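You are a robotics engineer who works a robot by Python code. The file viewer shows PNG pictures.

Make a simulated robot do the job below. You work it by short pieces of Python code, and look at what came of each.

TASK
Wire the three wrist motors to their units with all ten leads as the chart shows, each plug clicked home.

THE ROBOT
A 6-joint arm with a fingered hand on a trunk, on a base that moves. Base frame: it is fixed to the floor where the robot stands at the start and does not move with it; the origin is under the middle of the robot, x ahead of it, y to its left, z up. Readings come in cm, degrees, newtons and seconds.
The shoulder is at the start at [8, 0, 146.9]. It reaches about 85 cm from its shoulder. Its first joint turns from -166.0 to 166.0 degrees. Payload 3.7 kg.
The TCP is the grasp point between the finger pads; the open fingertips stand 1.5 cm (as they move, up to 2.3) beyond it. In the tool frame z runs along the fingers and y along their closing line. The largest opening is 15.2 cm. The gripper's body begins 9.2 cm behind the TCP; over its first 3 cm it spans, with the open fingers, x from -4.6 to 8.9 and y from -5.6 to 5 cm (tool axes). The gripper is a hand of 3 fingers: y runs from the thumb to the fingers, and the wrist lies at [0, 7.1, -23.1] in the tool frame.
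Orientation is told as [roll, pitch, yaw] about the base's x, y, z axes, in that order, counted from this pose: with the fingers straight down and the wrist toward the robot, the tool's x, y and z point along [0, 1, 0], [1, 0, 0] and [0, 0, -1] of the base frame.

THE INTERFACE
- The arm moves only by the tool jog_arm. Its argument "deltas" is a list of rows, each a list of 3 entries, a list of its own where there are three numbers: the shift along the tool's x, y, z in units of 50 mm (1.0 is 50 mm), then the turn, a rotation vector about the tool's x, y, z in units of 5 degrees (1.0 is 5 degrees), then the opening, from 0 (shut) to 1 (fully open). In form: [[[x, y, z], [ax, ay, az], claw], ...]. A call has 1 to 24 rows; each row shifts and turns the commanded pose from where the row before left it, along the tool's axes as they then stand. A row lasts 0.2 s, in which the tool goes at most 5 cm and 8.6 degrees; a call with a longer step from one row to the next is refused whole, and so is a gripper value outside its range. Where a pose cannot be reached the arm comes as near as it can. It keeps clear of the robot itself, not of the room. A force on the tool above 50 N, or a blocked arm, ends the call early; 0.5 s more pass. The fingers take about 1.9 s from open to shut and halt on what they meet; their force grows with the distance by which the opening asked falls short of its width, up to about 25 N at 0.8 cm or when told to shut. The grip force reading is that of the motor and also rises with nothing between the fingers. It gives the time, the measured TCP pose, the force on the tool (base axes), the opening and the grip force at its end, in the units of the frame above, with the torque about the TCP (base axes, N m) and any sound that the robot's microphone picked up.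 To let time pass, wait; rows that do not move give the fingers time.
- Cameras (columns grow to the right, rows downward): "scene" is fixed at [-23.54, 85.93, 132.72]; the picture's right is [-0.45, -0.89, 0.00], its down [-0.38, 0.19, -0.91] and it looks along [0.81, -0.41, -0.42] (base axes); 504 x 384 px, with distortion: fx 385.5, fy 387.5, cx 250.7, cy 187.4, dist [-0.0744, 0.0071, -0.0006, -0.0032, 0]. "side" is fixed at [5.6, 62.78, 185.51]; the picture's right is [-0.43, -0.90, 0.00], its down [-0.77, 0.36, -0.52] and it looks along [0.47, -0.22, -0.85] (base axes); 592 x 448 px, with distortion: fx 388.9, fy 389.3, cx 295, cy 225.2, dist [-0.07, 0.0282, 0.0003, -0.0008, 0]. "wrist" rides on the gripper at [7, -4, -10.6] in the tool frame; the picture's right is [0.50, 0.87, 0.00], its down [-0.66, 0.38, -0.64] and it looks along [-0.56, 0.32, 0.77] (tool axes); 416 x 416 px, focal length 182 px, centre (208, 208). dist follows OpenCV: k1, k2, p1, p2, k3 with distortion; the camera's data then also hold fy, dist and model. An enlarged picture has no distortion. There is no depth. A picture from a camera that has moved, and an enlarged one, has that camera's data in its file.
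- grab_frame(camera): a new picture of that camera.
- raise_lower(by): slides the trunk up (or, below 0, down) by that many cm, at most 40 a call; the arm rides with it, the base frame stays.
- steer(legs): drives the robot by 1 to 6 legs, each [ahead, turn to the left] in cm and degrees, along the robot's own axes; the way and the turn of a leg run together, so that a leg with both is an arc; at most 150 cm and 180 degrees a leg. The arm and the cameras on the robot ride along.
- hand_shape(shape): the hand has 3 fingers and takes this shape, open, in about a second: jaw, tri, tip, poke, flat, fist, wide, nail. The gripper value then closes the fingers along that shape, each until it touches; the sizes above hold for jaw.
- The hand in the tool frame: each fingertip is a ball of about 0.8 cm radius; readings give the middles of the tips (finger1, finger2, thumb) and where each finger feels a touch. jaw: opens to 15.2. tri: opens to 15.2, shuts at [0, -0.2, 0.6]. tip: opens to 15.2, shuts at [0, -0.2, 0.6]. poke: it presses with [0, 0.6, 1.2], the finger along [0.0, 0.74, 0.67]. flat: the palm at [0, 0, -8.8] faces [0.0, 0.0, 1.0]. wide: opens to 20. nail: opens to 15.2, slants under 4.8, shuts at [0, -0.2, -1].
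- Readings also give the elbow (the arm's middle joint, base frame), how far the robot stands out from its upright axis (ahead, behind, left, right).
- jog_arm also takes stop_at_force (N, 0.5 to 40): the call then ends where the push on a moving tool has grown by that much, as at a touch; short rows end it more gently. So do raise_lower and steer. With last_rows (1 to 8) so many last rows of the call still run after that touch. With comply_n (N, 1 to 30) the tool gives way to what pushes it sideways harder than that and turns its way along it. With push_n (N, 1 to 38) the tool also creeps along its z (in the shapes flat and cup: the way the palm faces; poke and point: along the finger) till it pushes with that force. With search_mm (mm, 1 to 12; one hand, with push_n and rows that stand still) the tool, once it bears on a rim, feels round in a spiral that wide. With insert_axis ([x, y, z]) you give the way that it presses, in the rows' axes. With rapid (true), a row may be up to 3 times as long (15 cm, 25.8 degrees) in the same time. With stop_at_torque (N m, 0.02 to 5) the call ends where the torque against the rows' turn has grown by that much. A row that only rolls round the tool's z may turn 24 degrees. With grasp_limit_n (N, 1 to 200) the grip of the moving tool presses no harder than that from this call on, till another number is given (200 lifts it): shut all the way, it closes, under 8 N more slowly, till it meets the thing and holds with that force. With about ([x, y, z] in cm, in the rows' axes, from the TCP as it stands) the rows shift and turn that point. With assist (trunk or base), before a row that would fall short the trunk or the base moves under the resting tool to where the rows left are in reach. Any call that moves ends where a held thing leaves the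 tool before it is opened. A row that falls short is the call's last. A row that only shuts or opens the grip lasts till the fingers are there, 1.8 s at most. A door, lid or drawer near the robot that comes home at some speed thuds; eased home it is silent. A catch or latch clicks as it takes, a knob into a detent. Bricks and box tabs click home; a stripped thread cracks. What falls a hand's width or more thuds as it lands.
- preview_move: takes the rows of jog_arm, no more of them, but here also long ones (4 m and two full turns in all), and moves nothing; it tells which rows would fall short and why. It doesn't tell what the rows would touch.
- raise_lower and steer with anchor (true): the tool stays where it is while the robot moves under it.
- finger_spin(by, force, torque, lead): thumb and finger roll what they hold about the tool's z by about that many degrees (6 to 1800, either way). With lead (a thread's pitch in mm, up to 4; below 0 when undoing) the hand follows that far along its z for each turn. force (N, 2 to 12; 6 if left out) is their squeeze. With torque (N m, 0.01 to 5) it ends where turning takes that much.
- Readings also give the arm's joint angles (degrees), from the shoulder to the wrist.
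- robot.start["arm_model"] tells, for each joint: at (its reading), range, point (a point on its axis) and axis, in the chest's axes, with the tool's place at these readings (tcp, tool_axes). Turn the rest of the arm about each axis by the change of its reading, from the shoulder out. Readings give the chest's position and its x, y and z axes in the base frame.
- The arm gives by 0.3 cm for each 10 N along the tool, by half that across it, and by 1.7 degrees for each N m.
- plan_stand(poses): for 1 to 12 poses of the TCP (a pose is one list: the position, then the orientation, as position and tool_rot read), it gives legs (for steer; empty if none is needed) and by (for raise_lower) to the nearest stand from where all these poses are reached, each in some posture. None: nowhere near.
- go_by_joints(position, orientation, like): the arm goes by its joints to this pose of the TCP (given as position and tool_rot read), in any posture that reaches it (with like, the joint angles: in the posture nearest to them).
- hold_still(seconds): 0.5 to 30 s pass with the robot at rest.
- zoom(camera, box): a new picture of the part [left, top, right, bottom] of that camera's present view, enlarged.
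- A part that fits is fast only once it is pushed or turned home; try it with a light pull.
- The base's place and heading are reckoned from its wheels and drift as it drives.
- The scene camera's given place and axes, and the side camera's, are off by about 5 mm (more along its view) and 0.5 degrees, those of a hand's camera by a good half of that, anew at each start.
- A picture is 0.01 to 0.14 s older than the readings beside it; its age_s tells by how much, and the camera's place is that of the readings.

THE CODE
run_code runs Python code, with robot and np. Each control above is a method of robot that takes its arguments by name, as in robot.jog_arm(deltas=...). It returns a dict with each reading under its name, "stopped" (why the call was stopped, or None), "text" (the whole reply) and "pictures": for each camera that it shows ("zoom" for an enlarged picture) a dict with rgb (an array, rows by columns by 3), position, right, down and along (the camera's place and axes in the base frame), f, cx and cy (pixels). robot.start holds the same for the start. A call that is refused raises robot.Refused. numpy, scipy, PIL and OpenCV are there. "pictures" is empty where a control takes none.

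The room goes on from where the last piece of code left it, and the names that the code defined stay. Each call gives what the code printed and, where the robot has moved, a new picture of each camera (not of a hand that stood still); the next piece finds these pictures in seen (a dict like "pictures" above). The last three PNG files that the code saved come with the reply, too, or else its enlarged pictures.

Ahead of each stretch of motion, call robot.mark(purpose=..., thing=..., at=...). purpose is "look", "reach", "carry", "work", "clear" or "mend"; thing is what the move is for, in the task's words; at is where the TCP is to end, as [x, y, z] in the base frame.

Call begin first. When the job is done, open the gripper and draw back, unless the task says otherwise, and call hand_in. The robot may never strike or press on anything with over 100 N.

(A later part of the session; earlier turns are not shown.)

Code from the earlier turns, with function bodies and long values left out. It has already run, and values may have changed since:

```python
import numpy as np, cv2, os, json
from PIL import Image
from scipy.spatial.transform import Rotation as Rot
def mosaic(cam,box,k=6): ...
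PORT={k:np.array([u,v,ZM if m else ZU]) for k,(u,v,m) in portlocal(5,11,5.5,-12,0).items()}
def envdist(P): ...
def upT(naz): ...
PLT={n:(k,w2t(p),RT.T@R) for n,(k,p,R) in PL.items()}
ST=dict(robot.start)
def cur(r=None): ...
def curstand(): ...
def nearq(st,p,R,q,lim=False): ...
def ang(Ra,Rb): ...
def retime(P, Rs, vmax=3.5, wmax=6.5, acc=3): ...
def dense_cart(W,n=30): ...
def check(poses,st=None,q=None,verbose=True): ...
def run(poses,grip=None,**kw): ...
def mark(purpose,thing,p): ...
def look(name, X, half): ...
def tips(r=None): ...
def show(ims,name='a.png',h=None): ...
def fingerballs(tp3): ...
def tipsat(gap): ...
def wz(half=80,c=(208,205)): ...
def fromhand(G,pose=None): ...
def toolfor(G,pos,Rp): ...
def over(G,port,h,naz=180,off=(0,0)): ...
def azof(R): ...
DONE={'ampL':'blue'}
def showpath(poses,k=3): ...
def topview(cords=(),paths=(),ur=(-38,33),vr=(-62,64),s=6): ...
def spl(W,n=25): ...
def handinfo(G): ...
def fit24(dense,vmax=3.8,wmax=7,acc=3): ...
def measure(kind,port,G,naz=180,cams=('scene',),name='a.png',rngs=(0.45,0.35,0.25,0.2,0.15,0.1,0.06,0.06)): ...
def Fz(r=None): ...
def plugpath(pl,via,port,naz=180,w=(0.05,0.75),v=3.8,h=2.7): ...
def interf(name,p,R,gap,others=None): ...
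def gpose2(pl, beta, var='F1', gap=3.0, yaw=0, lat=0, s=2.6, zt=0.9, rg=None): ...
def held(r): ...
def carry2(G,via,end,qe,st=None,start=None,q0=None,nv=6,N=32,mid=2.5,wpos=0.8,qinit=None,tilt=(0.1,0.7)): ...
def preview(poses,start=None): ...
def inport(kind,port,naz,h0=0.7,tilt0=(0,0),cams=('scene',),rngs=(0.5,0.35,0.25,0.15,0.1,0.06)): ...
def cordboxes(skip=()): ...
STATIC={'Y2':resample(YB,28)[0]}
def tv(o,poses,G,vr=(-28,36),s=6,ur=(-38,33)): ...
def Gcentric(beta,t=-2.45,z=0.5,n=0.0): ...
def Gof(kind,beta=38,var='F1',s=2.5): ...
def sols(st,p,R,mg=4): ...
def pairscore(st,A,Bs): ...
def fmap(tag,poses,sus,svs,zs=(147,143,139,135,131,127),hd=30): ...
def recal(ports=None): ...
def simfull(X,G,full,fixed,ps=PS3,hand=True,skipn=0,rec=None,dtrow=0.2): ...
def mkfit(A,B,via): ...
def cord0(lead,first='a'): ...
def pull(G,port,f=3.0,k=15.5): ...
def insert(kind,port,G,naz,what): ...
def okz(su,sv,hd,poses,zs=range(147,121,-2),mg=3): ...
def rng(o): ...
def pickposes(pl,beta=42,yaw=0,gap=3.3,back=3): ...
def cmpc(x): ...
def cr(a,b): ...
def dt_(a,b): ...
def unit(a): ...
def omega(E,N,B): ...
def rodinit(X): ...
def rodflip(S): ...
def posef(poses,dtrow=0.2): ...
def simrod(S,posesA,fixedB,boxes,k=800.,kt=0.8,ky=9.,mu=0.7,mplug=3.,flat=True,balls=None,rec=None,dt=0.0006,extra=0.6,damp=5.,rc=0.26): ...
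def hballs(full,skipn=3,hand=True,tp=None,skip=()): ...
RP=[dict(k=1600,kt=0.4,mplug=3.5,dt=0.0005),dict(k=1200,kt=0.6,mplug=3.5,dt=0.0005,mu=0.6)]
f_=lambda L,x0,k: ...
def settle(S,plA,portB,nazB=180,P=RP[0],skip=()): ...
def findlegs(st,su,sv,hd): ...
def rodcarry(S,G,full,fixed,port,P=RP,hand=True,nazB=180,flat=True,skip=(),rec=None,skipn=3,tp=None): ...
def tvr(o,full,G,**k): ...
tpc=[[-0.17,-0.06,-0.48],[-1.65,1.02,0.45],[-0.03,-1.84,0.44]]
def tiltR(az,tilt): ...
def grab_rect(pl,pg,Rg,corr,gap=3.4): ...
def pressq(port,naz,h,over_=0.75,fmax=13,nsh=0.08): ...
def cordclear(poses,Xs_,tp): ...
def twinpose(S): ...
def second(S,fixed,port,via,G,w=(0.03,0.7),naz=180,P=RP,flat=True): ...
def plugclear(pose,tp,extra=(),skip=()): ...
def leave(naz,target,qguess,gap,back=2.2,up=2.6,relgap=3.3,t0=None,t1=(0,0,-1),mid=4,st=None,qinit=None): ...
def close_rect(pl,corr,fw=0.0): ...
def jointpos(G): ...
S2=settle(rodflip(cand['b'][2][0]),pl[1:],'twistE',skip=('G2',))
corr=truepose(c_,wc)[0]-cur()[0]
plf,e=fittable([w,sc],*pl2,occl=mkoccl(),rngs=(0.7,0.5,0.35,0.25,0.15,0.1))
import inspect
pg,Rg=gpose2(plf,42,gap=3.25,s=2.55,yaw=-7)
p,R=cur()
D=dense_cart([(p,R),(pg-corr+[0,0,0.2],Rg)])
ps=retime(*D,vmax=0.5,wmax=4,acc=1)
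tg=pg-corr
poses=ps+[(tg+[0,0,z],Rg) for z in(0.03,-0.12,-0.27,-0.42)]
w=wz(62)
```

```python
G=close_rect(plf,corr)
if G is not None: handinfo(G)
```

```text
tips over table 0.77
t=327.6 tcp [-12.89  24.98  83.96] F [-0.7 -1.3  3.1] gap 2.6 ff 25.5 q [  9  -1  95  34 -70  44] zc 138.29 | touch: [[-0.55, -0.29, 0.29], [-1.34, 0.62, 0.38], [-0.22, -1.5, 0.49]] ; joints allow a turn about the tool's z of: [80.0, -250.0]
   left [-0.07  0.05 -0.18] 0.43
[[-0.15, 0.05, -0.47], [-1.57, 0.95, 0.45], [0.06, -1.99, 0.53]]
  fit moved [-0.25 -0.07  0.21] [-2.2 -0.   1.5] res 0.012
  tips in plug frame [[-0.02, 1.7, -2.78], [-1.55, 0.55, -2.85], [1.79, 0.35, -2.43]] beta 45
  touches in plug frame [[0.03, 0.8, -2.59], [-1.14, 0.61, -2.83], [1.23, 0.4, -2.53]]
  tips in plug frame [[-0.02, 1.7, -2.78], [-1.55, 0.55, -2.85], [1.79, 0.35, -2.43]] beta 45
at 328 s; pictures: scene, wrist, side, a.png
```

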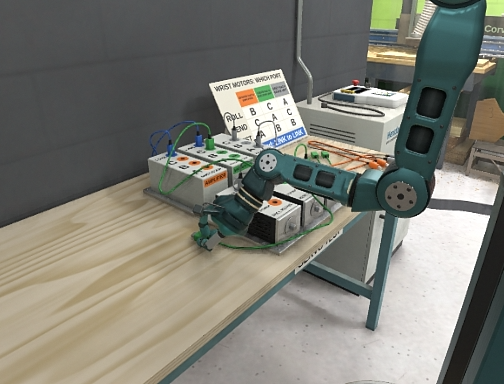

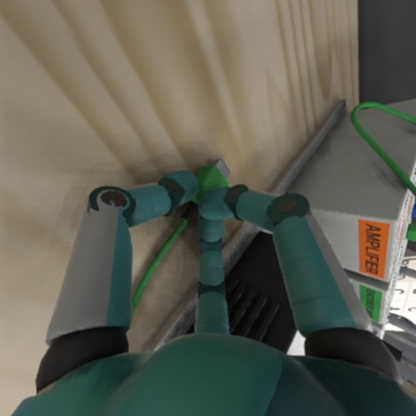

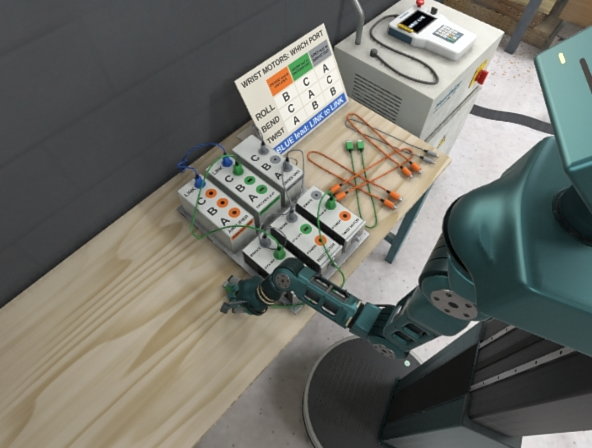

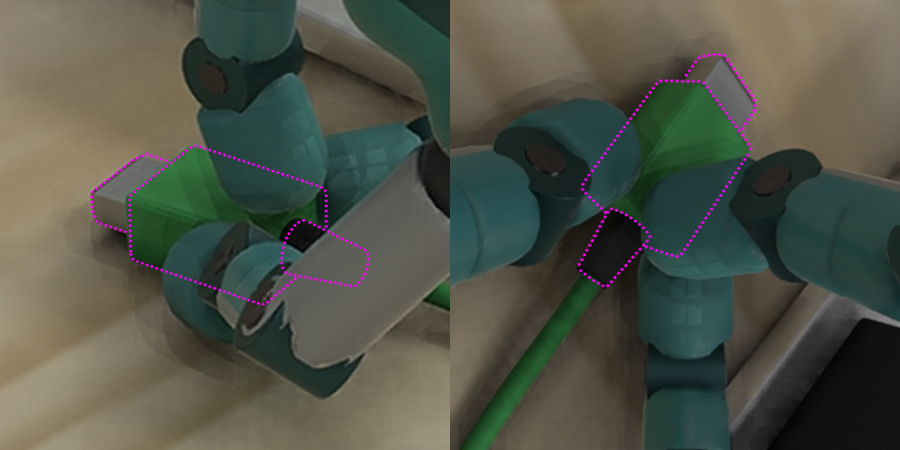

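```python
PLT.pop('G2a',None)
qe=np.array([29,21,88,-31,-49,-107.])
end=over(G,'encB',2.6,180)
print(nearq(curstand(),*end,qe))
```

```text
[  30.38063099   20.79171616   87.89751674  -26.24185942  -45.80440826
 -107.09435196]
at 328 s; pictures: none, as the robot has not moved
```

```python
qe=np.array([30.4,20.8,87.9,-26.2,-45.8,-107.1])
Dn=carry2(G,[(-11.5,25.5,90),(-13,20,106),(-8,4,115),(-1,-12,114),(3,-13,109),(4,-4,103)],end,qe,nv=8,N=40)
full=fit24(Dn); c=check(full); showpath(full,2)
print(cordclear(full,[STATIC[k] for k in STATIC if k!='G2'],np.array(ST['fingertips'])))
print([ (fromhand(G,x)[0].round(0).tolist()) for x in full[::2]])
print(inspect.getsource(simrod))
```

```text
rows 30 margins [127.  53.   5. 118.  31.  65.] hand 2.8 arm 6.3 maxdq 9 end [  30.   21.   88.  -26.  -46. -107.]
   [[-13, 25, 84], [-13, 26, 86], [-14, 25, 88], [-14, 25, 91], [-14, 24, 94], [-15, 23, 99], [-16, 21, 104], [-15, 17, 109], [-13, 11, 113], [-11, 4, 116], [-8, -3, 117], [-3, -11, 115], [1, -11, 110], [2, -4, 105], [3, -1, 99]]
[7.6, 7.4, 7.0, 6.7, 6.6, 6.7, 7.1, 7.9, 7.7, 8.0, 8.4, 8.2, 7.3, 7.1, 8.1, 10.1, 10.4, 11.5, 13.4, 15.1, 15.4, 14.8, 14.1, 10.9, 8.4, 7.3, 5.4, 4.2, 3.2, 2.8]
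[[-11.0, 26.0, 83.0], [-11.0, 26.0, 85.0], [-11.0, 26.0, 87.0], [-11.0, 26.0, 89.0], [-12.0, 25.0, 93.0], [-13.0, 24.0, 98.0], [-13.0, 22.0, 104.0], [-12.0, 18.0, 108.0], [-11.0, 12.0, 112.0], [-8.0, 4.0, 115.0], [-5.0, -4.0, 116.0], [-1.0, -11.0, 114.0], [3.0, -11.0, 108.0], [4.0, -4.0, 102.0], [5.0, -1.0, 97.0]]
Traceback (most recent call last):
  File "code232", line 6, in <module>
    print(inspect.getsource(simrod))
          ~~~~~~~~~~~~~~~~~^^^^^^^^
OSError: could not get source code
at 328 s; pictures: none, as the robot has not moved
```

```python
import time
t0=time.time()
a=fromhand(G)
S3=settle(S2,a,'twistE',skip=('G2',))
print(time.time()-t0, S3['X'][::6].round(0).tolist())
rec=[]
o=rodcarry(S3,G,full,'twistE','encB',tp=tpc,skip=('G2',),hand=False,rec=rec)
print(time.time()-t0,len(rec))
for x in o: print(x['X'][::4].round(0).tolist())
```

```text
1.438110113143921 [[-11.0, 25.0, 83.0], [-19.0, 23.0, 82.0], [-27.0, 19.0, 83.0], [-33.0, 13.0, 86.0], [-35.0, 5.0, 87.0], [-28.0, 3.0, 92.0], [-23.0, -2.0, 98.0], [-19.0, -9.0, 98.0], [-18.0, -11.0, 90.0]]
   gaps [{}, {'encA': (0.1, 0.4)}] 
17.781240940093994 33
[[5.0, -0.0, 96.0], [5.0, 0.0, 102.0], [2.0, 1.0, 106.0], [-4.0, -0.0, 106.0], [-7.0, 1.0, 101.0], [-5.0, 3.0, 96.0], [-2.0, 7.0, 93.0], [-7.0, 7.0, 96.0], [-10.0, 3.0, 99.0], [-13.0, -2.0, 101.0], [-15.0, -8.0, 100.0], [-17.0, -11.0, 96.0], [-18.0, -11.0, 90.0]]
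[[5.0, -0.0, 96.0], [5.0, 0.0, 102.0], [1.0, 1.0, 106.0], [-4.0, -1.0, 105.0], [-6.0, -2.0, 100.0], [-3.0, -1.0, 95.0], [1.0, 2.0, 93.0], [-3.0, 3.0, 96.0], [-8.0, 1.0, 99.0], [-11.0, -4.0, 101.0], [-15.0, -8.0, 101.0], [-17.0, -11.0, 96.0], [-18.0, -11.0, 90.0]]
at 328 s; pictures: none, as the robot has not moved
```

```python
print(type(rec[0]), getattr(rec[0],'shape',None))
def strip(rec,idx):
    ims=[]
    for i in idx:
        X=rec[i] if not isinstance(rec[i],dict) else rec[i]['X']
        im=topview([('green',X)],ur=(-38,22),vr=(-35,35),s=5); cv2.putText(im,'%d z%.0f'%(i,X[len(X)//2,2]),(5,15),0,0.5,(0,0,0)); ims.append(im)
    rows=[np.hstack(ims[i:i+4]) for i in range(0,len(ims),4)]
    Image.fromarray(np.vstack(rows)).save('a.png')
strip(rec,[6,10,12,14,16,18,20,22,24,26,28,32])
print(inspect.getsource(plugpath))
```

```text
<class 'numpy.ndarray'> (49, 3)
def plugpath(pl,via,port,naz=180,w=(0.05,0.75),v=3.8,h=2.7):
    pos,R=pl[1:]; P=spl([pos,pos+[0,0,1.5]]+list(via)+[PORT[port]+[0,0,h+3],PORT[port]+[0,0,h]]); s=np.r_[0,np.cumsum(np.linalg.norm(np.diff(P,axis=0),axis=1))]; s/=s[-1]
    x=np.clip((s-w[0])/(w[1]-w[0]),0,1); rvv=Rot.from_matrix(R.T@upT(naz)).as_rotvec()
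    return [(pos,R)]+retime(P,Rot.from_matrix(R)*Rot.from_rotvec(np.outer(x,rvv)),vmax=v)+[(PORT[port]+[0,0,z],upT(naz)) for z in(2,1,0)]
at 328 s; pictures: a.png
```

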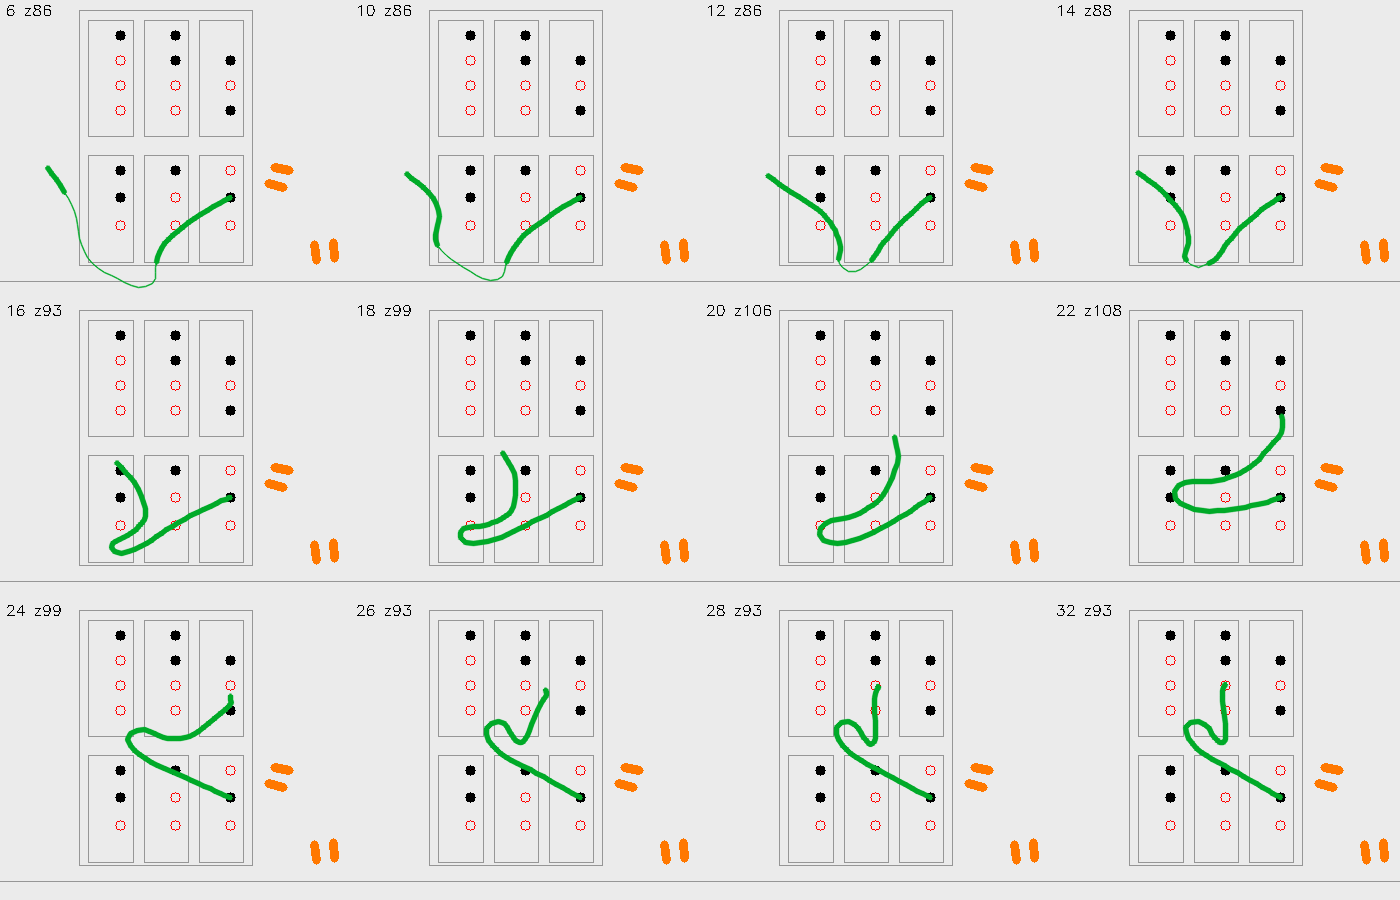

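```python
def trial(via,tilt=(0.1,0.7),P=RP[:1],hand=False,N=40):
    Dn=carry2(G,via,end,qe,nv=8,N=N,tilt=tilt); full=fit24(Dn); c=check(full)
    rec=[]; o=rodcarry(S3,G,full,'twistE','encB',tp=tpc,skip=('G2',),hand=hand,rec=rec,P=P)
    for x in o: print('   hairpin',x['X'][24].round(0), x['X'][::6].round(0).astype(int).tolist())
    return full,o,rec
t0=time.time()
TR={}
TR['A']=trial([(-11.5,25.5,90),(-14,20,104),(-18,5,111),(-16,-12,110),(-5,-20,108),(3,-12,106),(5,-2,101)]); print(time.time()-t0)
TR['B']=trial([(-11.5,25.5,90),(-13,20,106),(-12,5,121),(-7,-12,122),(1,-17,113),(4,-5,103)]); print(time.time()-t0)
```

```text
rows 32 margins [127.  52.   5.  92.  15.  65.] hand 2.8 arm 6.3 maxdq 8 end [  30.   21.   88.  -26.  -46. -107.]
   gaps [{}] 
   hairpin [-13.  13.  90.] [[5, 0, 96], [3, 1, 104], [-4, 4, 103], [-9, 8, 96], [-13, 13, 90], [-15, 7, 96], [-15, -1, 100], [-17, -9, 98], [-18, -11, 90]]
51.725722551345825
  rows 34 margins [128.  52.   5.  93.  31.  65.] hand 2.8 arm 6.3 maxdq 8 end [  30.   21.   88.  -26.  -46. -107.]
   gaps [{'encA': (2.6, 0.8)}] 
   hairpin [-1.  5. 93.] [[5, 0, 96], [4, 0, 104], [-4, -1, 106], [-5, 0, 98], [-1, 5, 93], [-7, 4, 98], [-12, -3, 101], [-17, -10, 99], [-18, -11, 90]]
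99.55812811851501
at 328 s; pictures: none, as the robot has not moved
```

```python
from scipy.spatial.transform import Slerp
fullA=TR['A'][0]; PA=[fromhand(G,x) for x in fullA]; RA=Rot.from_matrix(np.array([x[1] for x in PA])); 
angs=np.r_[0,np.cumsum([ang(PA[i][1],PA[i+1][1]) for i in range(len(PA)-1)])]; print(angs.round()); print([x[0].round().tolist() for x in PA[::2]])
sl=Slerp((angs+np.arange(len(angs))*1e-6)/(angs[-1]+len(angs)*1e-6-1e-6),RA)
def quick(via,w=(0.05,0.75),P=RP[:1],v=3.8):
    pos=PA[0][0]; Pp=spl([pos,pos+[0,0,1.5]]+list(via)+[PORT['encB']+[0,0,5.6],PORT['encB']+[0,0,2.6]]); s=np.r_[0,np.cumsum(np.linalg.norm(np.diff(Pp,axis=0),axis=1))]; s/=s[-1]
    x=np.clip((s-w[0])/(w[1]-w[0]),0,1-1e-9); pp=[PA[0]]+retime(Pp,sl(x),vmax=v)+[(PORT['encB']+[0,0,z],upT(180)) for z in(2,1,0)]
    full=[toolfor(G,*x) for x in pp]; rec=[]
    o=[simrod(S3,pp,(PORT['twistE'],upT(180)),cordboxes(['twistE']),balls=hballs(full,hand=False,skip=('G2',)),flat=True,rec=rec if i==0 else None,**p) for i,p in enumerate(P)]
    for x in o: print(len(pp),'hairpin',x['X'][24].round(0), x['X'][::6].round(0).astype(int).tolist())
    return full,o,rec
t0=time.time()
strip(TR['A'][2],[10,12,14,16,18,20,22,24,26,28,30,34])
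q1=quick([(-12,25,90),(-13,20,106),(-8,4,115),(-1,-12,114),(3,-13,109),(4,-4,103)],w=(0.05,0.4))
q2=quick([(-12,25,90),(-13,20,106),(-8,4,115),(-1,-12,114),(3,-13,109),(4,-4,103)],w=(0.5,0.9))
q3=quick([(-12,25,90),(-10,22,106),(-2,10,124),(3,-4,126),(5,-3,110)],w=(0.05,0.75))
q4=quick([(-12,25,90),(-13,20,106),(-12,2,113),(-8,-20,112),(0,-32,116),(4,-18,112),(5,-4,104)],w=(0.05,0.6))
print(time.time()-t0)
```

```text
[  0.   6.  14.  22.  30.  38.  46.  54.  62.  70.  78.  86.  93. 101.
 109. 117. 125. 133. 141. 148. 153. 159. 166. 174. 182. 190. 198. 205.
 213. 221. 228. 231.]
[[-11.0, 26.0, 83.0], [-11.0, 26.0, 85.0], [-11.0, 26.0, 87.0], [-12.0, 25.0, 90.0], [-12.0, 25.0, 95.0], [-13.0, 22.0, 101.0], [-15.0, 17.0, 106.0], [-17.0, 10.0, 110.0], [-18.0, 2.0, 111.0], [-18.0, -6.0, 111.0], [-15.0, -15.0, 110.0], [-7.0, -19.0, 108.0], [-0.0, -17.0, 107.0], [4.0, -10.0, 105.0], [5.0, -2.0, 102.0], [5.0, -0.0, 97.0]]
57 hairpin [-1.  5. 93.] [[5, 0, 93], [4, 0, 102], [-3, -1, 105], [-5, 0, 97], [-1, 5, 93], [-7, 3, 98], [-12, -3, 102], [-17, -10, 99], [-18, -11, 90]]
56 hairpin [ 0. -9. 93.] [[5, 0, 93], [4, 0, 102], [-2, -4, 106], [-4, -9, 100], [0, -9, 93], [-3, -5, 100], [-10, -8, 104], [-17, -11, 99], [-18, -11, 90]]
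49 hairpin [-6. 10. 93.] [[5, 0, 93], [4, 0, 102], [-4, 0, 104], [-7, 4, 98], [-6, 10, 93], [-11, 6, 98], [-13, -2, 101], [-17, -9, 99], [-18, -11, 90]]
57 hairpin [  6. -18.  91.] [[5, 0, 93], [4, -1, 102], [3, -9, 104], [5, -16, 99], [6, -18, 91], [0, -14, 95], [-7, -12, 100], [-16, -11, 98], [-18, -11, 90]]
64.34422016143799
at 328 s; pictures: a.png
```

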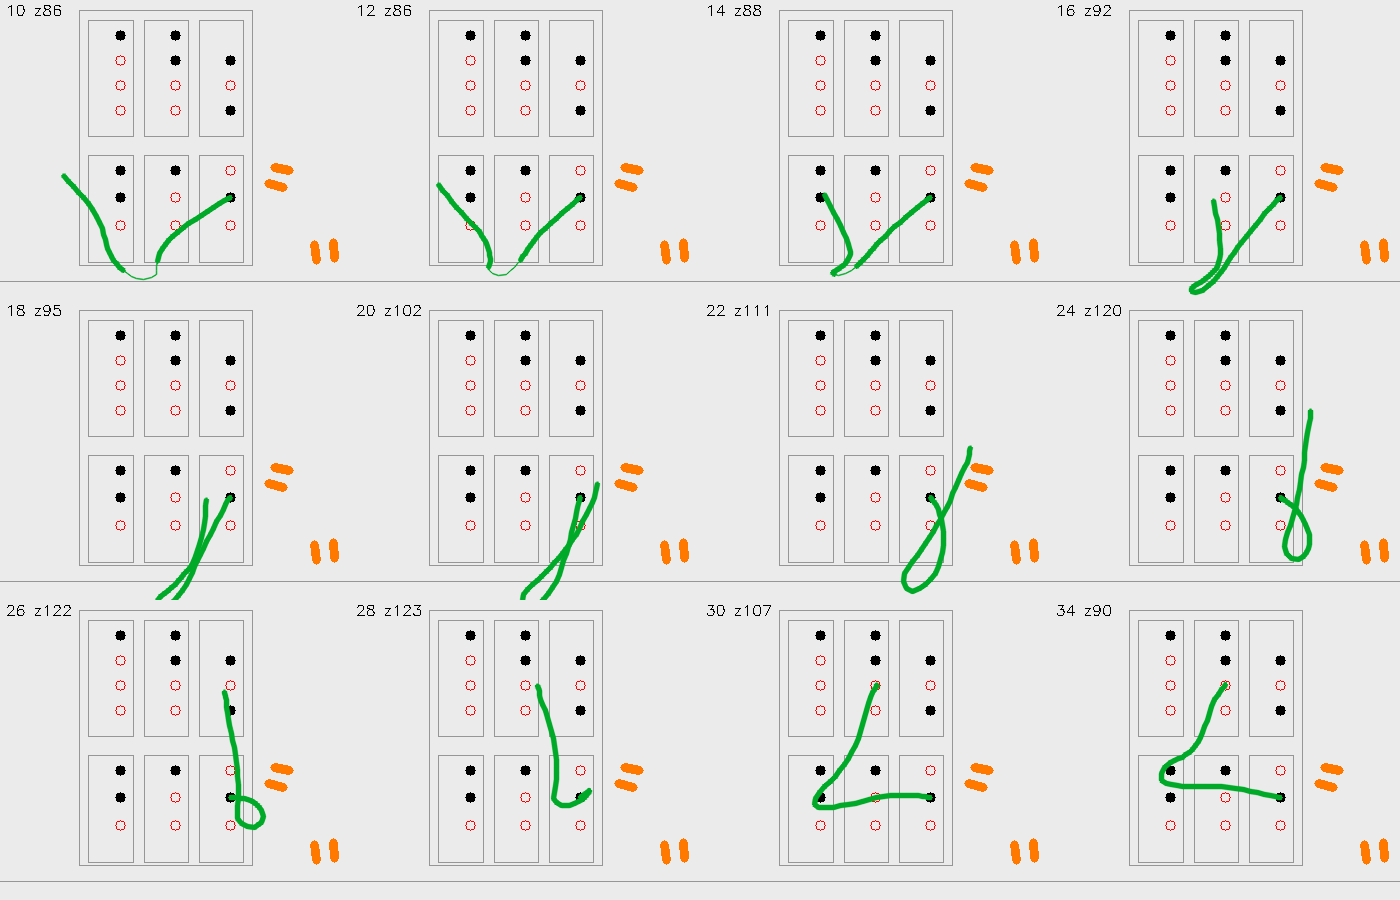

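```python
t0=time.time()
for via,w in [([(-12,25,90),(-13,20,104),(-10,4,111),(-3,-14,111),(3,-20,108),(5,-9,104)],(0.25,0.95)),
              ([(-12,25,90),(-13,20,104),(-10,4,111),(-3,-14,111),(3,-20,108),(5,-9,104)],(0.05,0.95)),
              ([(-12,25,90),(-13,20,104),(-10,4,111),(-3,-14,111),(3,-20,108),(5,-9,104)],(0.45,0.97)),
              ([(-12,25,90),(-13,20,104),(-8,6,111),(0,-8,110),(4,-12,106),(5,-5,102)],(0.45,0.97))]:
    print(w); quick(via,w=w,P=RP)
print(time.time()-t0)
```

```text
(0.25, 0.95)
49 hairpin [ 3. -6. 93.] [[5, 0, 93], [4, 0, 102], [-2, -4, 105], [-2, -8, 98], [3, -6, 93], [-2, -4, 99], [-10, -7, 103], [-16, -10, 99], [-18, -11, 90]]
49 hairpin [-5. -3. 83.] [[5, 0, 93], [3, 0, 101], [-4, -2, 100], [-5, -4, 91], [-5, -3, 83], [-8, 0, 90], [-10, -3, 98], [-16, -10, 98], [-18, -11, 90]]
(0.05, 0.95)
44 hairpin [ 3. -6. 93.] [[5, 0, 93], [4, 0, 102], [-2, -4, 105], [-3, -8, 98], [3, -6, 93], [-2, -4, 99], [-9, -7, 103], [-16, -10, 99], [-18, -11, 90]]
44 hairpin [ 4. -8. 93.] [[5, 0, 93], [4, 1, 102], [-3, -3, 104], [-3, -9, 98], [4, -8, 93], [-2, -4, 97], [-10, -6, 102], [-16, -10, 99], [-18, -11, 90]]
(0.45, 0.97)
54 hairpin [  4. -17.  89.] [[5, 0, 93], [4, -1, 102], [3, -9, 103], [4, -16, 97], [4, -17, 89], [0, -13, 94], [-7, -12, 100], [-16, -11, 98], [-18, -11, 90]]
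54 hairpin [-6. -5. 83.] [[5, 0, 93], [3, 0, 101], [-4, -4, 99], [-6, -6, 91], [-6, -5, 83], [-7, -2, 90], [-9, -5, 98], [-16, -10, 98], [-18, -11, 90]]
(0.45, 0.97)
52 hairpin [-10.   7.  84.] [[5, 0, 93], [3, 1, 101], [-5, 2, 99], [-8, 4, 91], [-10, 7, 84], [-13, 5, 91], [-14, -1, 98], [-17, -9, 98], [-18, -11, 90]]
52 hairpin [-5. -2. 83.] [[5, 0, 93], [3, 0, 101], [-4, -2, 99], [-6, -4, 91], [-5, -2, 83], [-8, 0, 91], [-10, -4, 98], [-16, -10, 98], [-18, -11, 90]]
100.8441309928894
at 328 s; pictures: none, as the robot has not moved
```

```python
t0=time.time()
RP3=RP+[{'k':2000,'kt':0.5,'mplug':3.5,'dt':0.0004}]
for via,w in [([(-12,25,90),(-13,20,104),(-12,2,111),(-7,-18,112),(1,-30,114),(5,-18,110),(5,-4,103)],(0.05,0.6)),
              ([(-12,25,90),(-13,20,104),(-12,2,111),(-7,-18,112),(1,-30,114),(5,-18,110),(5,-4,103)],(0.1,0.95)),
              ([(-12,25,90),(-13,20,104),(-10,2,112),(-2,-15,116),(6,-24,118),(8,-15,112),(6,-4,103)],(0.1,0.95))]:
    print(w); quick(via,w=w,P=RP3)
print(time.time()-t0)
```

```text
(0.05, 0.6)
56 hairpin [  2. -10.  93.] [[5, 0, 93], [4, 1, 102], [-1, -4, 106], [-2, -10, 100], [2, -10, 93], [-2, -6, 98], [-9, -8, 103], [-16, -10, 99], [-18, -11, 90]]
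56 hairpin [  4. -17.  89.] [[5, 0, 93], [4, -1, 102], [3, -9, 102], [4, -15, 96], [4, -17, 89], [0, -13, 94], [-7, -12, 100], [-16, -11, 98], [-18, -11, 90]]
56 hairpin [  3. -10.  93.] [[5, 0, 93], [4, 0, 102], [0, -5, 106], [-1, -12, 100], [3, -10, 93], [-2, -7, 99], [-9, -9, 103], [-17, -11, 99], [-18, -11, 90]]
(0.1, 0.95)
47 hairpin [  6. -23.  91.] [[5, 0, 93], [6, -1, 102], [7, -10, 102], [7, -17, 97], [6, -23, 91], [-1, -20, 94], [-8, -17, 98], [-16, -12, 98], [-18, -11, 90]]
47 hairpin [  7. -21.  87.] [[5, 0, 93], [7, -1, 101], [10, -9, 100], [9, -15, 93], [7, -21, 87], [-1, -19, 91], [-8, -16, 96], [-15, -12, 98], [-18, -11, 90]]
47 hairpin [  6. -26.  99.] [[5, 0, 93], [6, -1, 102], [6, -9, 104], [6, -18, 102], [6, -26, 99], [-2, -22, 99], [-9, -17, 101], [-16, -12, 98], [-18, -11, 90]]
(0.1, 0.95)
46 hairpin [-0.  4. 93.] [[5, 0, 93], [4, 0, 102], [-3, -1, 105], [-5, 0, 97], [0, 4, 93], [-6, 3, 98], [-11, -3, 101], [-17, -10, 99], [-18, -11, 90]]
46 hairpin [  5. -14.  93.] [[5, 0, 93], [4, 0, 102], [-1, -6, 104], [0, -14, 100], [5, -14, 93], [0, -10, 98], [-8, -10, 102], [-16, -11, 99], [-18, -11, 90]]
46 hairpin [-9.  9. 89.] [[5, 0, 93], [4, 1, 102], [-4, 2, 103], [-8, 4, 95], [-9, 9, 89], [-12, 6, 96], [-14, -2, 100], [-17, -9, 99], [-18, -11, 90]]
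140.10412430763245
at 328 s; pictures: none, as the robot has not moved
```

```python
t0=time.time()
TR['C']=trial([(-11.5,25.5,90),(-13,20,104),(-12,2,111),(-7,-18,112),(1,-30,114),(5,-18,110),(5,-4,103)],tilt=(0.1,0.92),P=RP3,N=44); print(time.time()-t0)
full=TR['C'][0]
print([fromhand(G,x)[0].round().tolist() for x in full[::2]]); print([round(fromhand(G,x)[1][2,2],2) for x in full[::2]])
print(cordclear(full,[STATIC[k] for k in STATIC if k!='G2'],np.array(ST['fingertips'])))
```

```text
rows 33 margins [113.  53.   6. 116.  29.  65.] hand 3.0 arm 6.5 maxdq 8 end [  30.   21.   88.  -26.  -46. -107.]
   gaps [{}, {}, {}] 
   hairpin [  7. -23.  92.] [[5, 0, 96], [6, -2, 104], [7, -10, 104], [7, -17, 98], [7, -23, 92], [-1, -20, 95], [-8, -16, 99], [-16, -12, 98], [-18, -11, 90]]
   hairpin [-1.  6. 92.] [[5, 0, 96], [4, 0, 104], [-4, -1, 105], [-4, 1, 97], [-1, 6, 92], [-8, 4, 95], [-12, -2, 100], [-16, -9, 98], [-18, -11, 90]]
   hairpin [  6. -26. 101.] [[5, 0, 96], [6, -1, 104], [6, -9, 106], [6, -18, 104], [6, -26, 101], [-2, -22, 100], [-9, -17, 101], [-16, -12, 99], [-18, -11, 90]]
80.95868134498596
[[-11.0, 26.0, 83.0], [-11.0, 26.0, 86.0], [-11.0, 26.0, 89.0], [-12.0, 25.0, 92.0], [-12.0, 24.0, 97.0], [-13.0, 20.0, 104.0], [-13.0, 13.0, 109.0], [-13.0, 5.0, 111.0], [-11.0, -4.0, 111.0], [-8.0, -13.0, 112.0], [-6.0, -22.0, 113.0], [0.0, -27.0, 113.0], [5.0, -20.0, 111.0], [6.0, -12.0, 107.0], [5.0, -4.0, 103.0], [5.0, -1.0, 98.0], [5.0, -0.0, 95.0]]
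[np.float64(0.04), np.float64(0.06), np.float64(0.08), np.float64(0.05), np.float64(0.01), np.float64(-0.07), np.float64(-0.17), np.float64(-0.28), np.float64(-0.38), np.float64(-0.46), np.float64(-0.54), np.float64(-0.66), np.float64(-0.78), np.float64(-0.86), np.float64(-0.94), np.float64(-0.99), np.float64(-1.0)]
[7.6, 7.2, 6.9, 6.7, 6.8, 7.1, 7.7, 7.4, 7.6, 7.9, 7.2, 6.9, 8.0, 10.1, 9.4, 9.5, 10.8, 10.9, 11.3, 12.2, 12.9, 13.2, 13.3, 11.6, 9.2, 7.5, 7.0, 6.7, 5.3, 4.4, 3.6, 3.1, 2.8]
at 328 s; pictures: none, as the robot has not moved
```

```python
mark('carry','second green plug of the TWIST lead to encoder unit port B',end[0])
if preview(full[:11]): r=run(full[:11])
show([look('scene',(-25,10,90),20)['rgb'],look('side',(-25,10,90),20)['rgb']],h=500)
```

```text
preview: every row is in reach
t=330.6 tcp [-15.18  19.19 104.16] F [ 0.1 -0.7  0.6] gap 2.51 ff 17.6 q [ -4 -12 135 -22 -87   5] zc 138.23 | touch: [[-0.6, -0.24, 0.32], [-1.4, 0.44, 0.42], [-0.18, -1.52, 0.41]] ; joints allow a turn about the tool's z of: [120.0, -170.0]
   left [-0.05 -0.03  0.07] 0.38
at 331 s; pictures: scene, wrist, side, a.png
```

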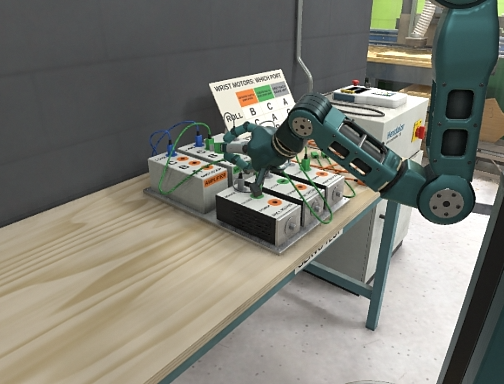

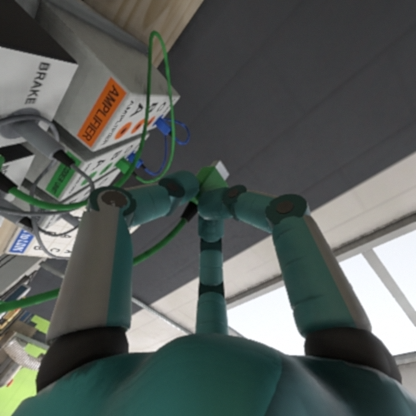

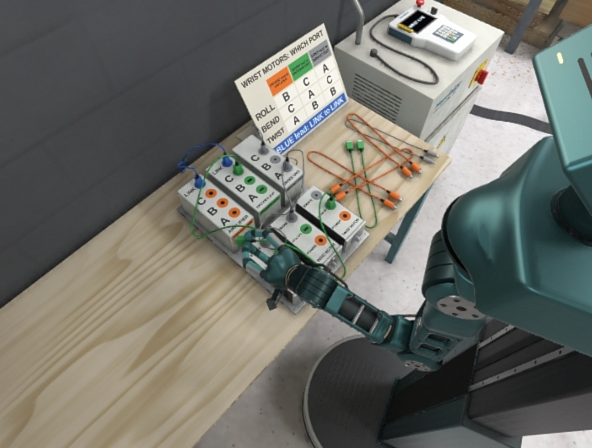

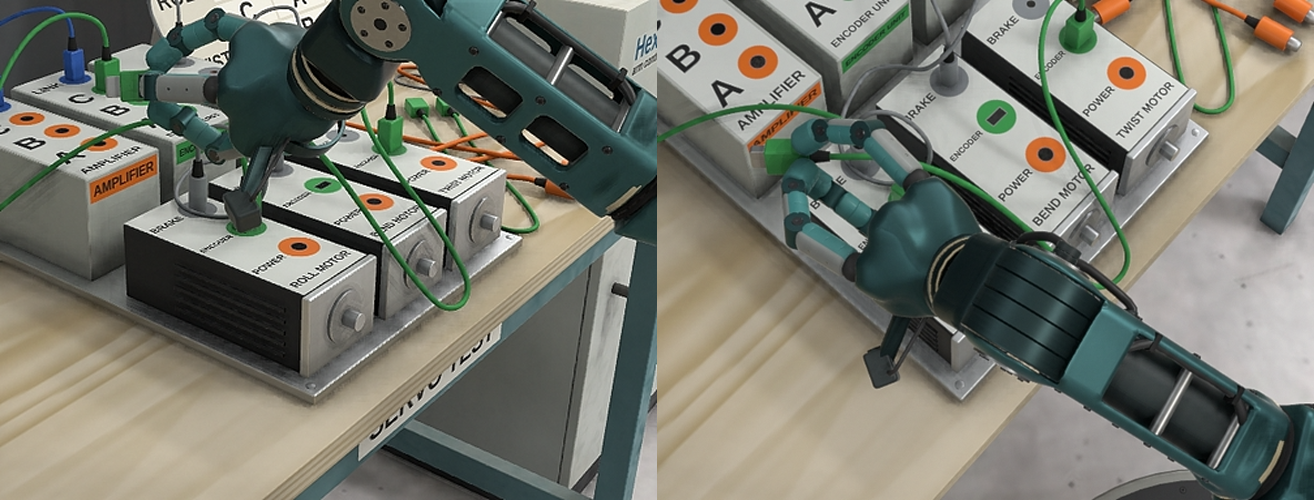

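```python
if preview(full[11:]): r=run(full[11:])
G,V=measure('green','encB',G,180); handinfo(G)
```

```text
preview: every row is in reach
t=335.6 tcp [ 3.530e+00 -2.000e-02  9.771e+01] F [-0.9  0.1 -0.2] gap 2.28 ff 17.4 q [  30   20   89  -26  -46 -107] zc 138.23 | touch: [[-0.66, -0.16, 0.26], [-1.4, 0.47, 0.59], [-0.26, -1.52, 0.59]] ; joints allow a turn about the tool's z of: [310.0, -30.0]
   left [ 0.02 -0.02  0.13] 0.45
cam fix [-0.09 -0.02 -0.01  0.19 -0.09 -0.01] res 0.005 n 267
  fit moved [-0.28  0.02  0.07] [ 5.7 -5.  -3. ] res 0.011
  true-reading [-0.09 -0.01  0.04] plug-port [-0.12  0.3   2.44] tilt/yaw [ 5.5 -5.9  2.6]
  tips in plug frame [[-0.01, 1.17, -3.02], [-1.6, 0.11, -2.78], [1.74, 0.04, -2.64]] beta 39
at 336 s; pictures: scene, wrist, side, a.png
```

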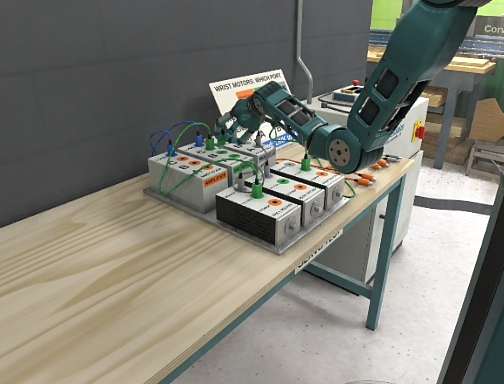

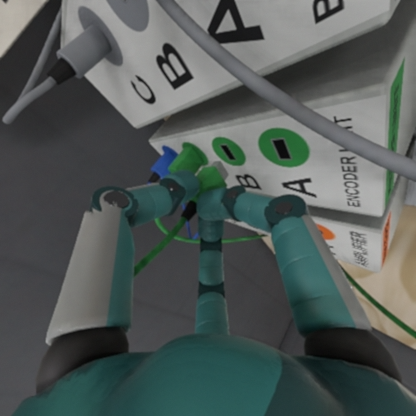

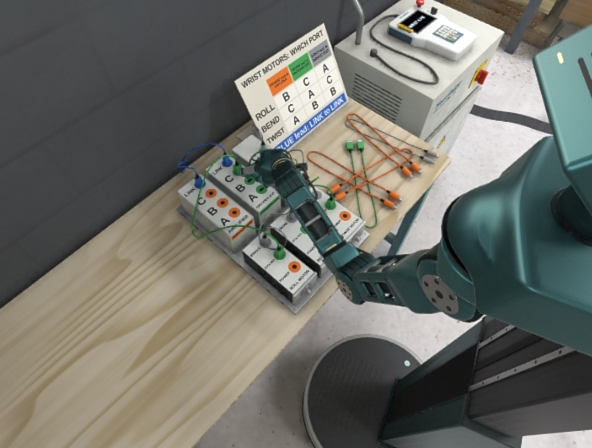

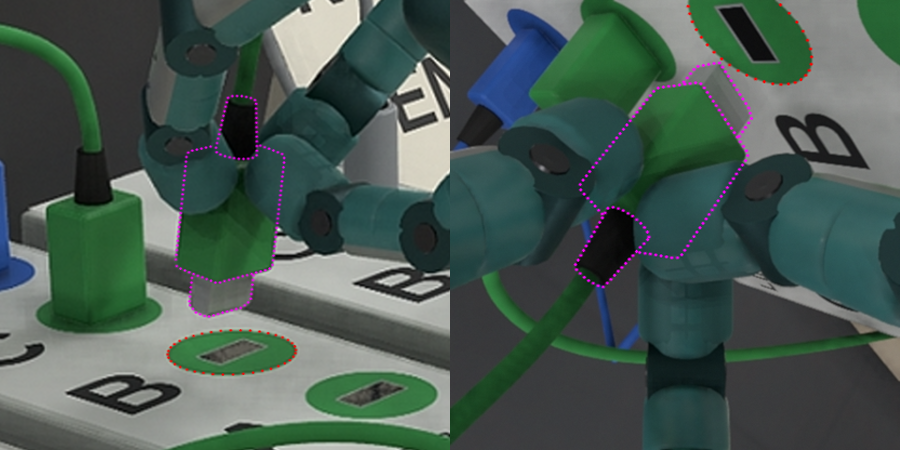

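```python
poses=retime(*dense_cart([cur(),over(G,'encB',1.55,180)]),vmax=0.6,wmax=4,acc=1)
mark('carry','second green plug of the TWIST lead into encoder unit port B',over(G,'encB',0,180)[0])
r=run(poses)
ok=insert('green','encB',G,180,'green TWIST plug at encoder unit port B'); print(ok)
pos,Rp,dc_=inport('green','encB',180,0.0,rngs=(0.3,0.25,0.15,0.1,0.06))
```

```text
t=336.9 tcp [ 3.98 -0.23 96.95] F [-1.4 -0.5 -0.8] gap 2.24 ff 17.8 q [  27   24   85  -36  -52 -105] zc 138.23 | touch: [[-0.65, -0.27, 0.26], [-1.43, 0.56, 0.49], [-0.23, -1.49, 0.64]] ; joints allow a turn about the tool's z of: [310.0, -40.0]
   left [-0.08  0.2   0.02] 0.2
t=338.8 tcp [3.820e+00 3.000e-02 9.641e+01] F [ 0.1 -1.4  0.5] gap 2.22 ff 22.6 q [  27   23   84  -36  -51 -105] zc 138.23 | touch: [[-0.66, -0.38, 0.29], [-1.38, 0.44, 0.5], [-0.19, -1.59, 0.61]] ; joints allow a turn about the tool's z of: [310.0, -40.0] ; stopped in row 6: the force on the tool changed by as much as was asked; the commanded pose now lies on the row's line, as far along as the tool got
   left [ 0.07 -0.05 -0.44] 0.23
   plug-port [-0.07  0.06  0.99]
   NOT ENTERED
t=341.4 tcp [3.810e+00 6.000e-02 9.554e+01] F [ 0.9 -1.  -0.9] gap 2.15 ff 24.4 q [  27   23   83  -37  -49 -103] zc 138.14 | touch: [[-0.74, -0.46, 0.23], [-1.4, 0.5, 0.42], [-0.14, -1.5, 0.62]] ; joints allow a turn about the tool's z of: [300.0, -40.0] ; heard: snap ; stopped in row 9: the force on the tool changed by as much as was asked; the commanded pose now lies on the row's line, as far along as the tool got
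   left [-0.07 -0.04 -0.82] 0.22
t=342.2 tcp [3.820e+00 5.000e-02 9.558e+01] F [ 0.  -1.  -3.8] gap 2.21 ff 24.8 q [  27   23   83  -36  -50 -104] zc 138.12 | touch: [[-0.56, -0.41, 0.32], [-1.35, 0.42, 0.46], [-0.21, -1.5, 0.63]] ; joints allow a turn about the tool's z of: [310.0, -40.0]
   left [-0.01  0.01  0.15] 0.54
   pull 3.8 N, hand rose 0.04 of 0.19
True
cam fix [-0.17 -0.1  -0.13  0.28 -0.24  0.02] res 0.006 n 304
  h 0.14 tilt [-0.9 -0.3] off [-0.01  0.02] top leans [-0.    0.02] res 0.010 true-reading [-0.15 -0.07 -0.05]
at 342 s; pictures: scene, wrist, side, a.png
```

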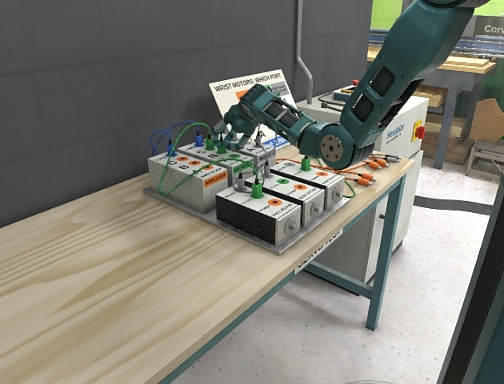

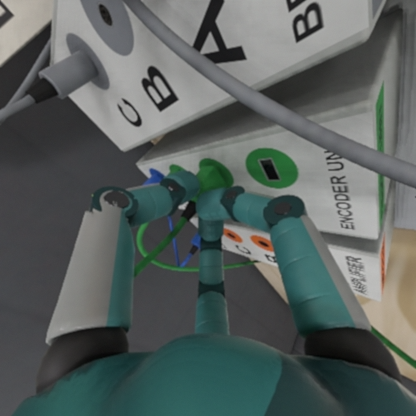

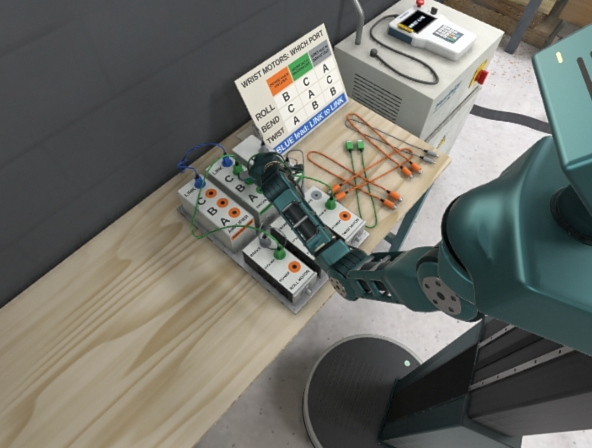

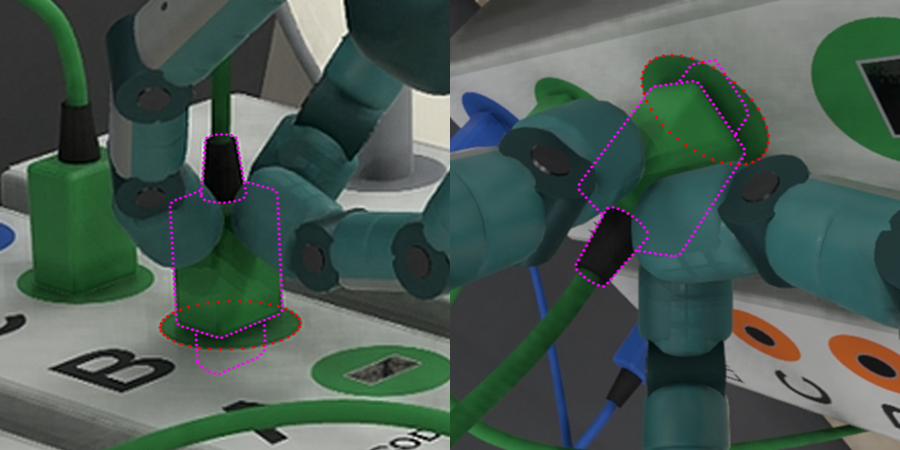

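```python
p,R=cur()
mark('work','press green TWIST plug at encoder unit port B fully home',p-[0,0,0.15])
r=run([(p+[0,0,-0.16*i],R) for i in range(1,8)],stop_at_force=16)
pos,Rp,dc_=inport('green','encB',180,0.0,rngs=(0.3,0.25,0.15,0.1,0.06))
```

```text
t=344.1 tcp [3.860e+00 8.000e-02 9.553e+01] F [-1.2 -1.6  9.2] gap 2.22 ff 25.2 q [  27   23   82  -37  -48 -102] zc 138.28 | touch: [[-0.74, -0.55, 0.15], [-1.38, 0.46, 0.48], [-0.23, -1.43, 0.62]] ; joints allow a turn about the tool's z of: [300.0, -40.0]
   left [-0.04 -0.03 -1.07] 1.08
cam fix [-0.25 -0.15 -0.14  0.16 -0.27  0.03] res 0.005 n 295
  h 0.05 tilt [-1.1 -0. ] off [-0.01  0.02] top leans [-0.    0.02] res 0.009 true-reading [-0.23 -0.13 -0.07]
at 344 s; pictures: scene, wrist, side, a.png
```

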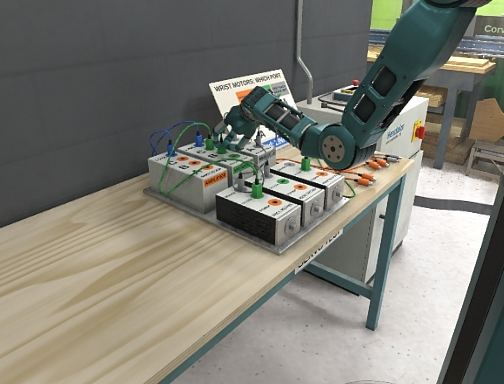

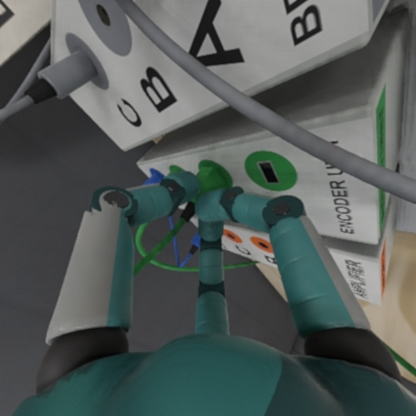

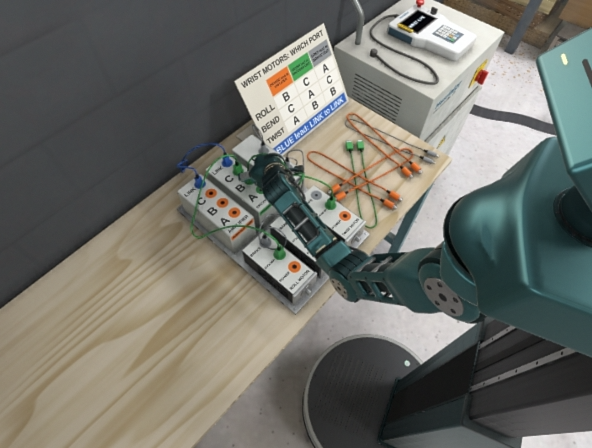

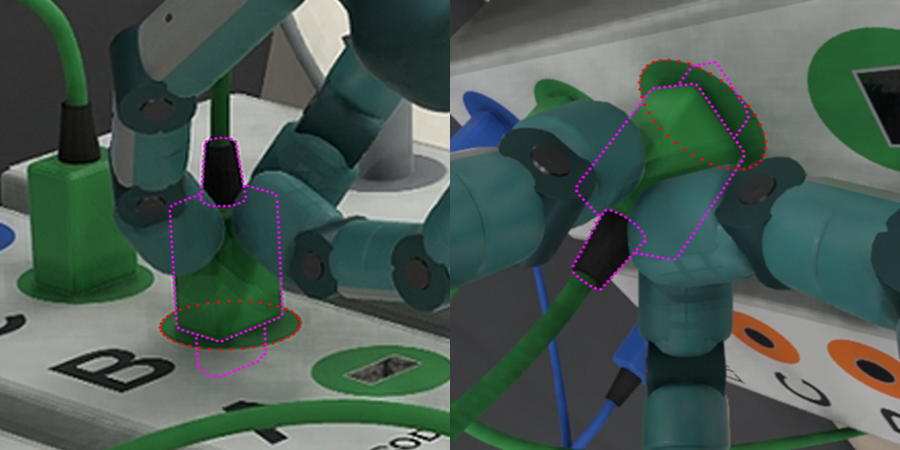

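```python
DONE['encB']='green'
a=look('side',(-10,-25,88),30); b=look('scene',(-10,-25,90),28)
print(a['rgb'].shape,b['rgb'].shape)
Image.fromarray(mosaic('side',[270,100,450,280],k=2)['rgb']).save('a.png')
Image.fromarray(mosaic('scene',[250,90,410,230],k=2)['rgb']).save('b.png')
```

```text
(450, 592, 3) (383, 504, 3)
at 344 s; pictures: a.png, b.png
```

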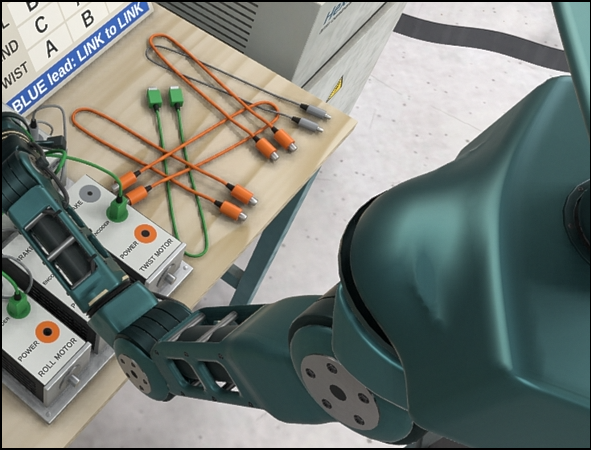

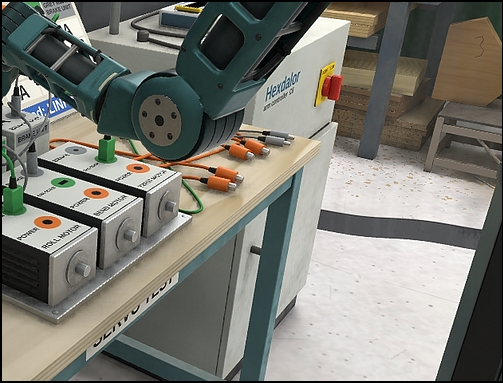

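```python
Image.fromarray(mosaic('side',[230,125,340,215],k=2)['rgb']).resize((1100,900),Image.LANCZOS).save('a.png')
Image.fromarray(mosaic('scene',[195,75,335,180],k=2)['rgb']).resize((1120,840),Image.LANCZOS).save('b.png')
```

```text
at 344 s; pictures: a.png, b.png
```

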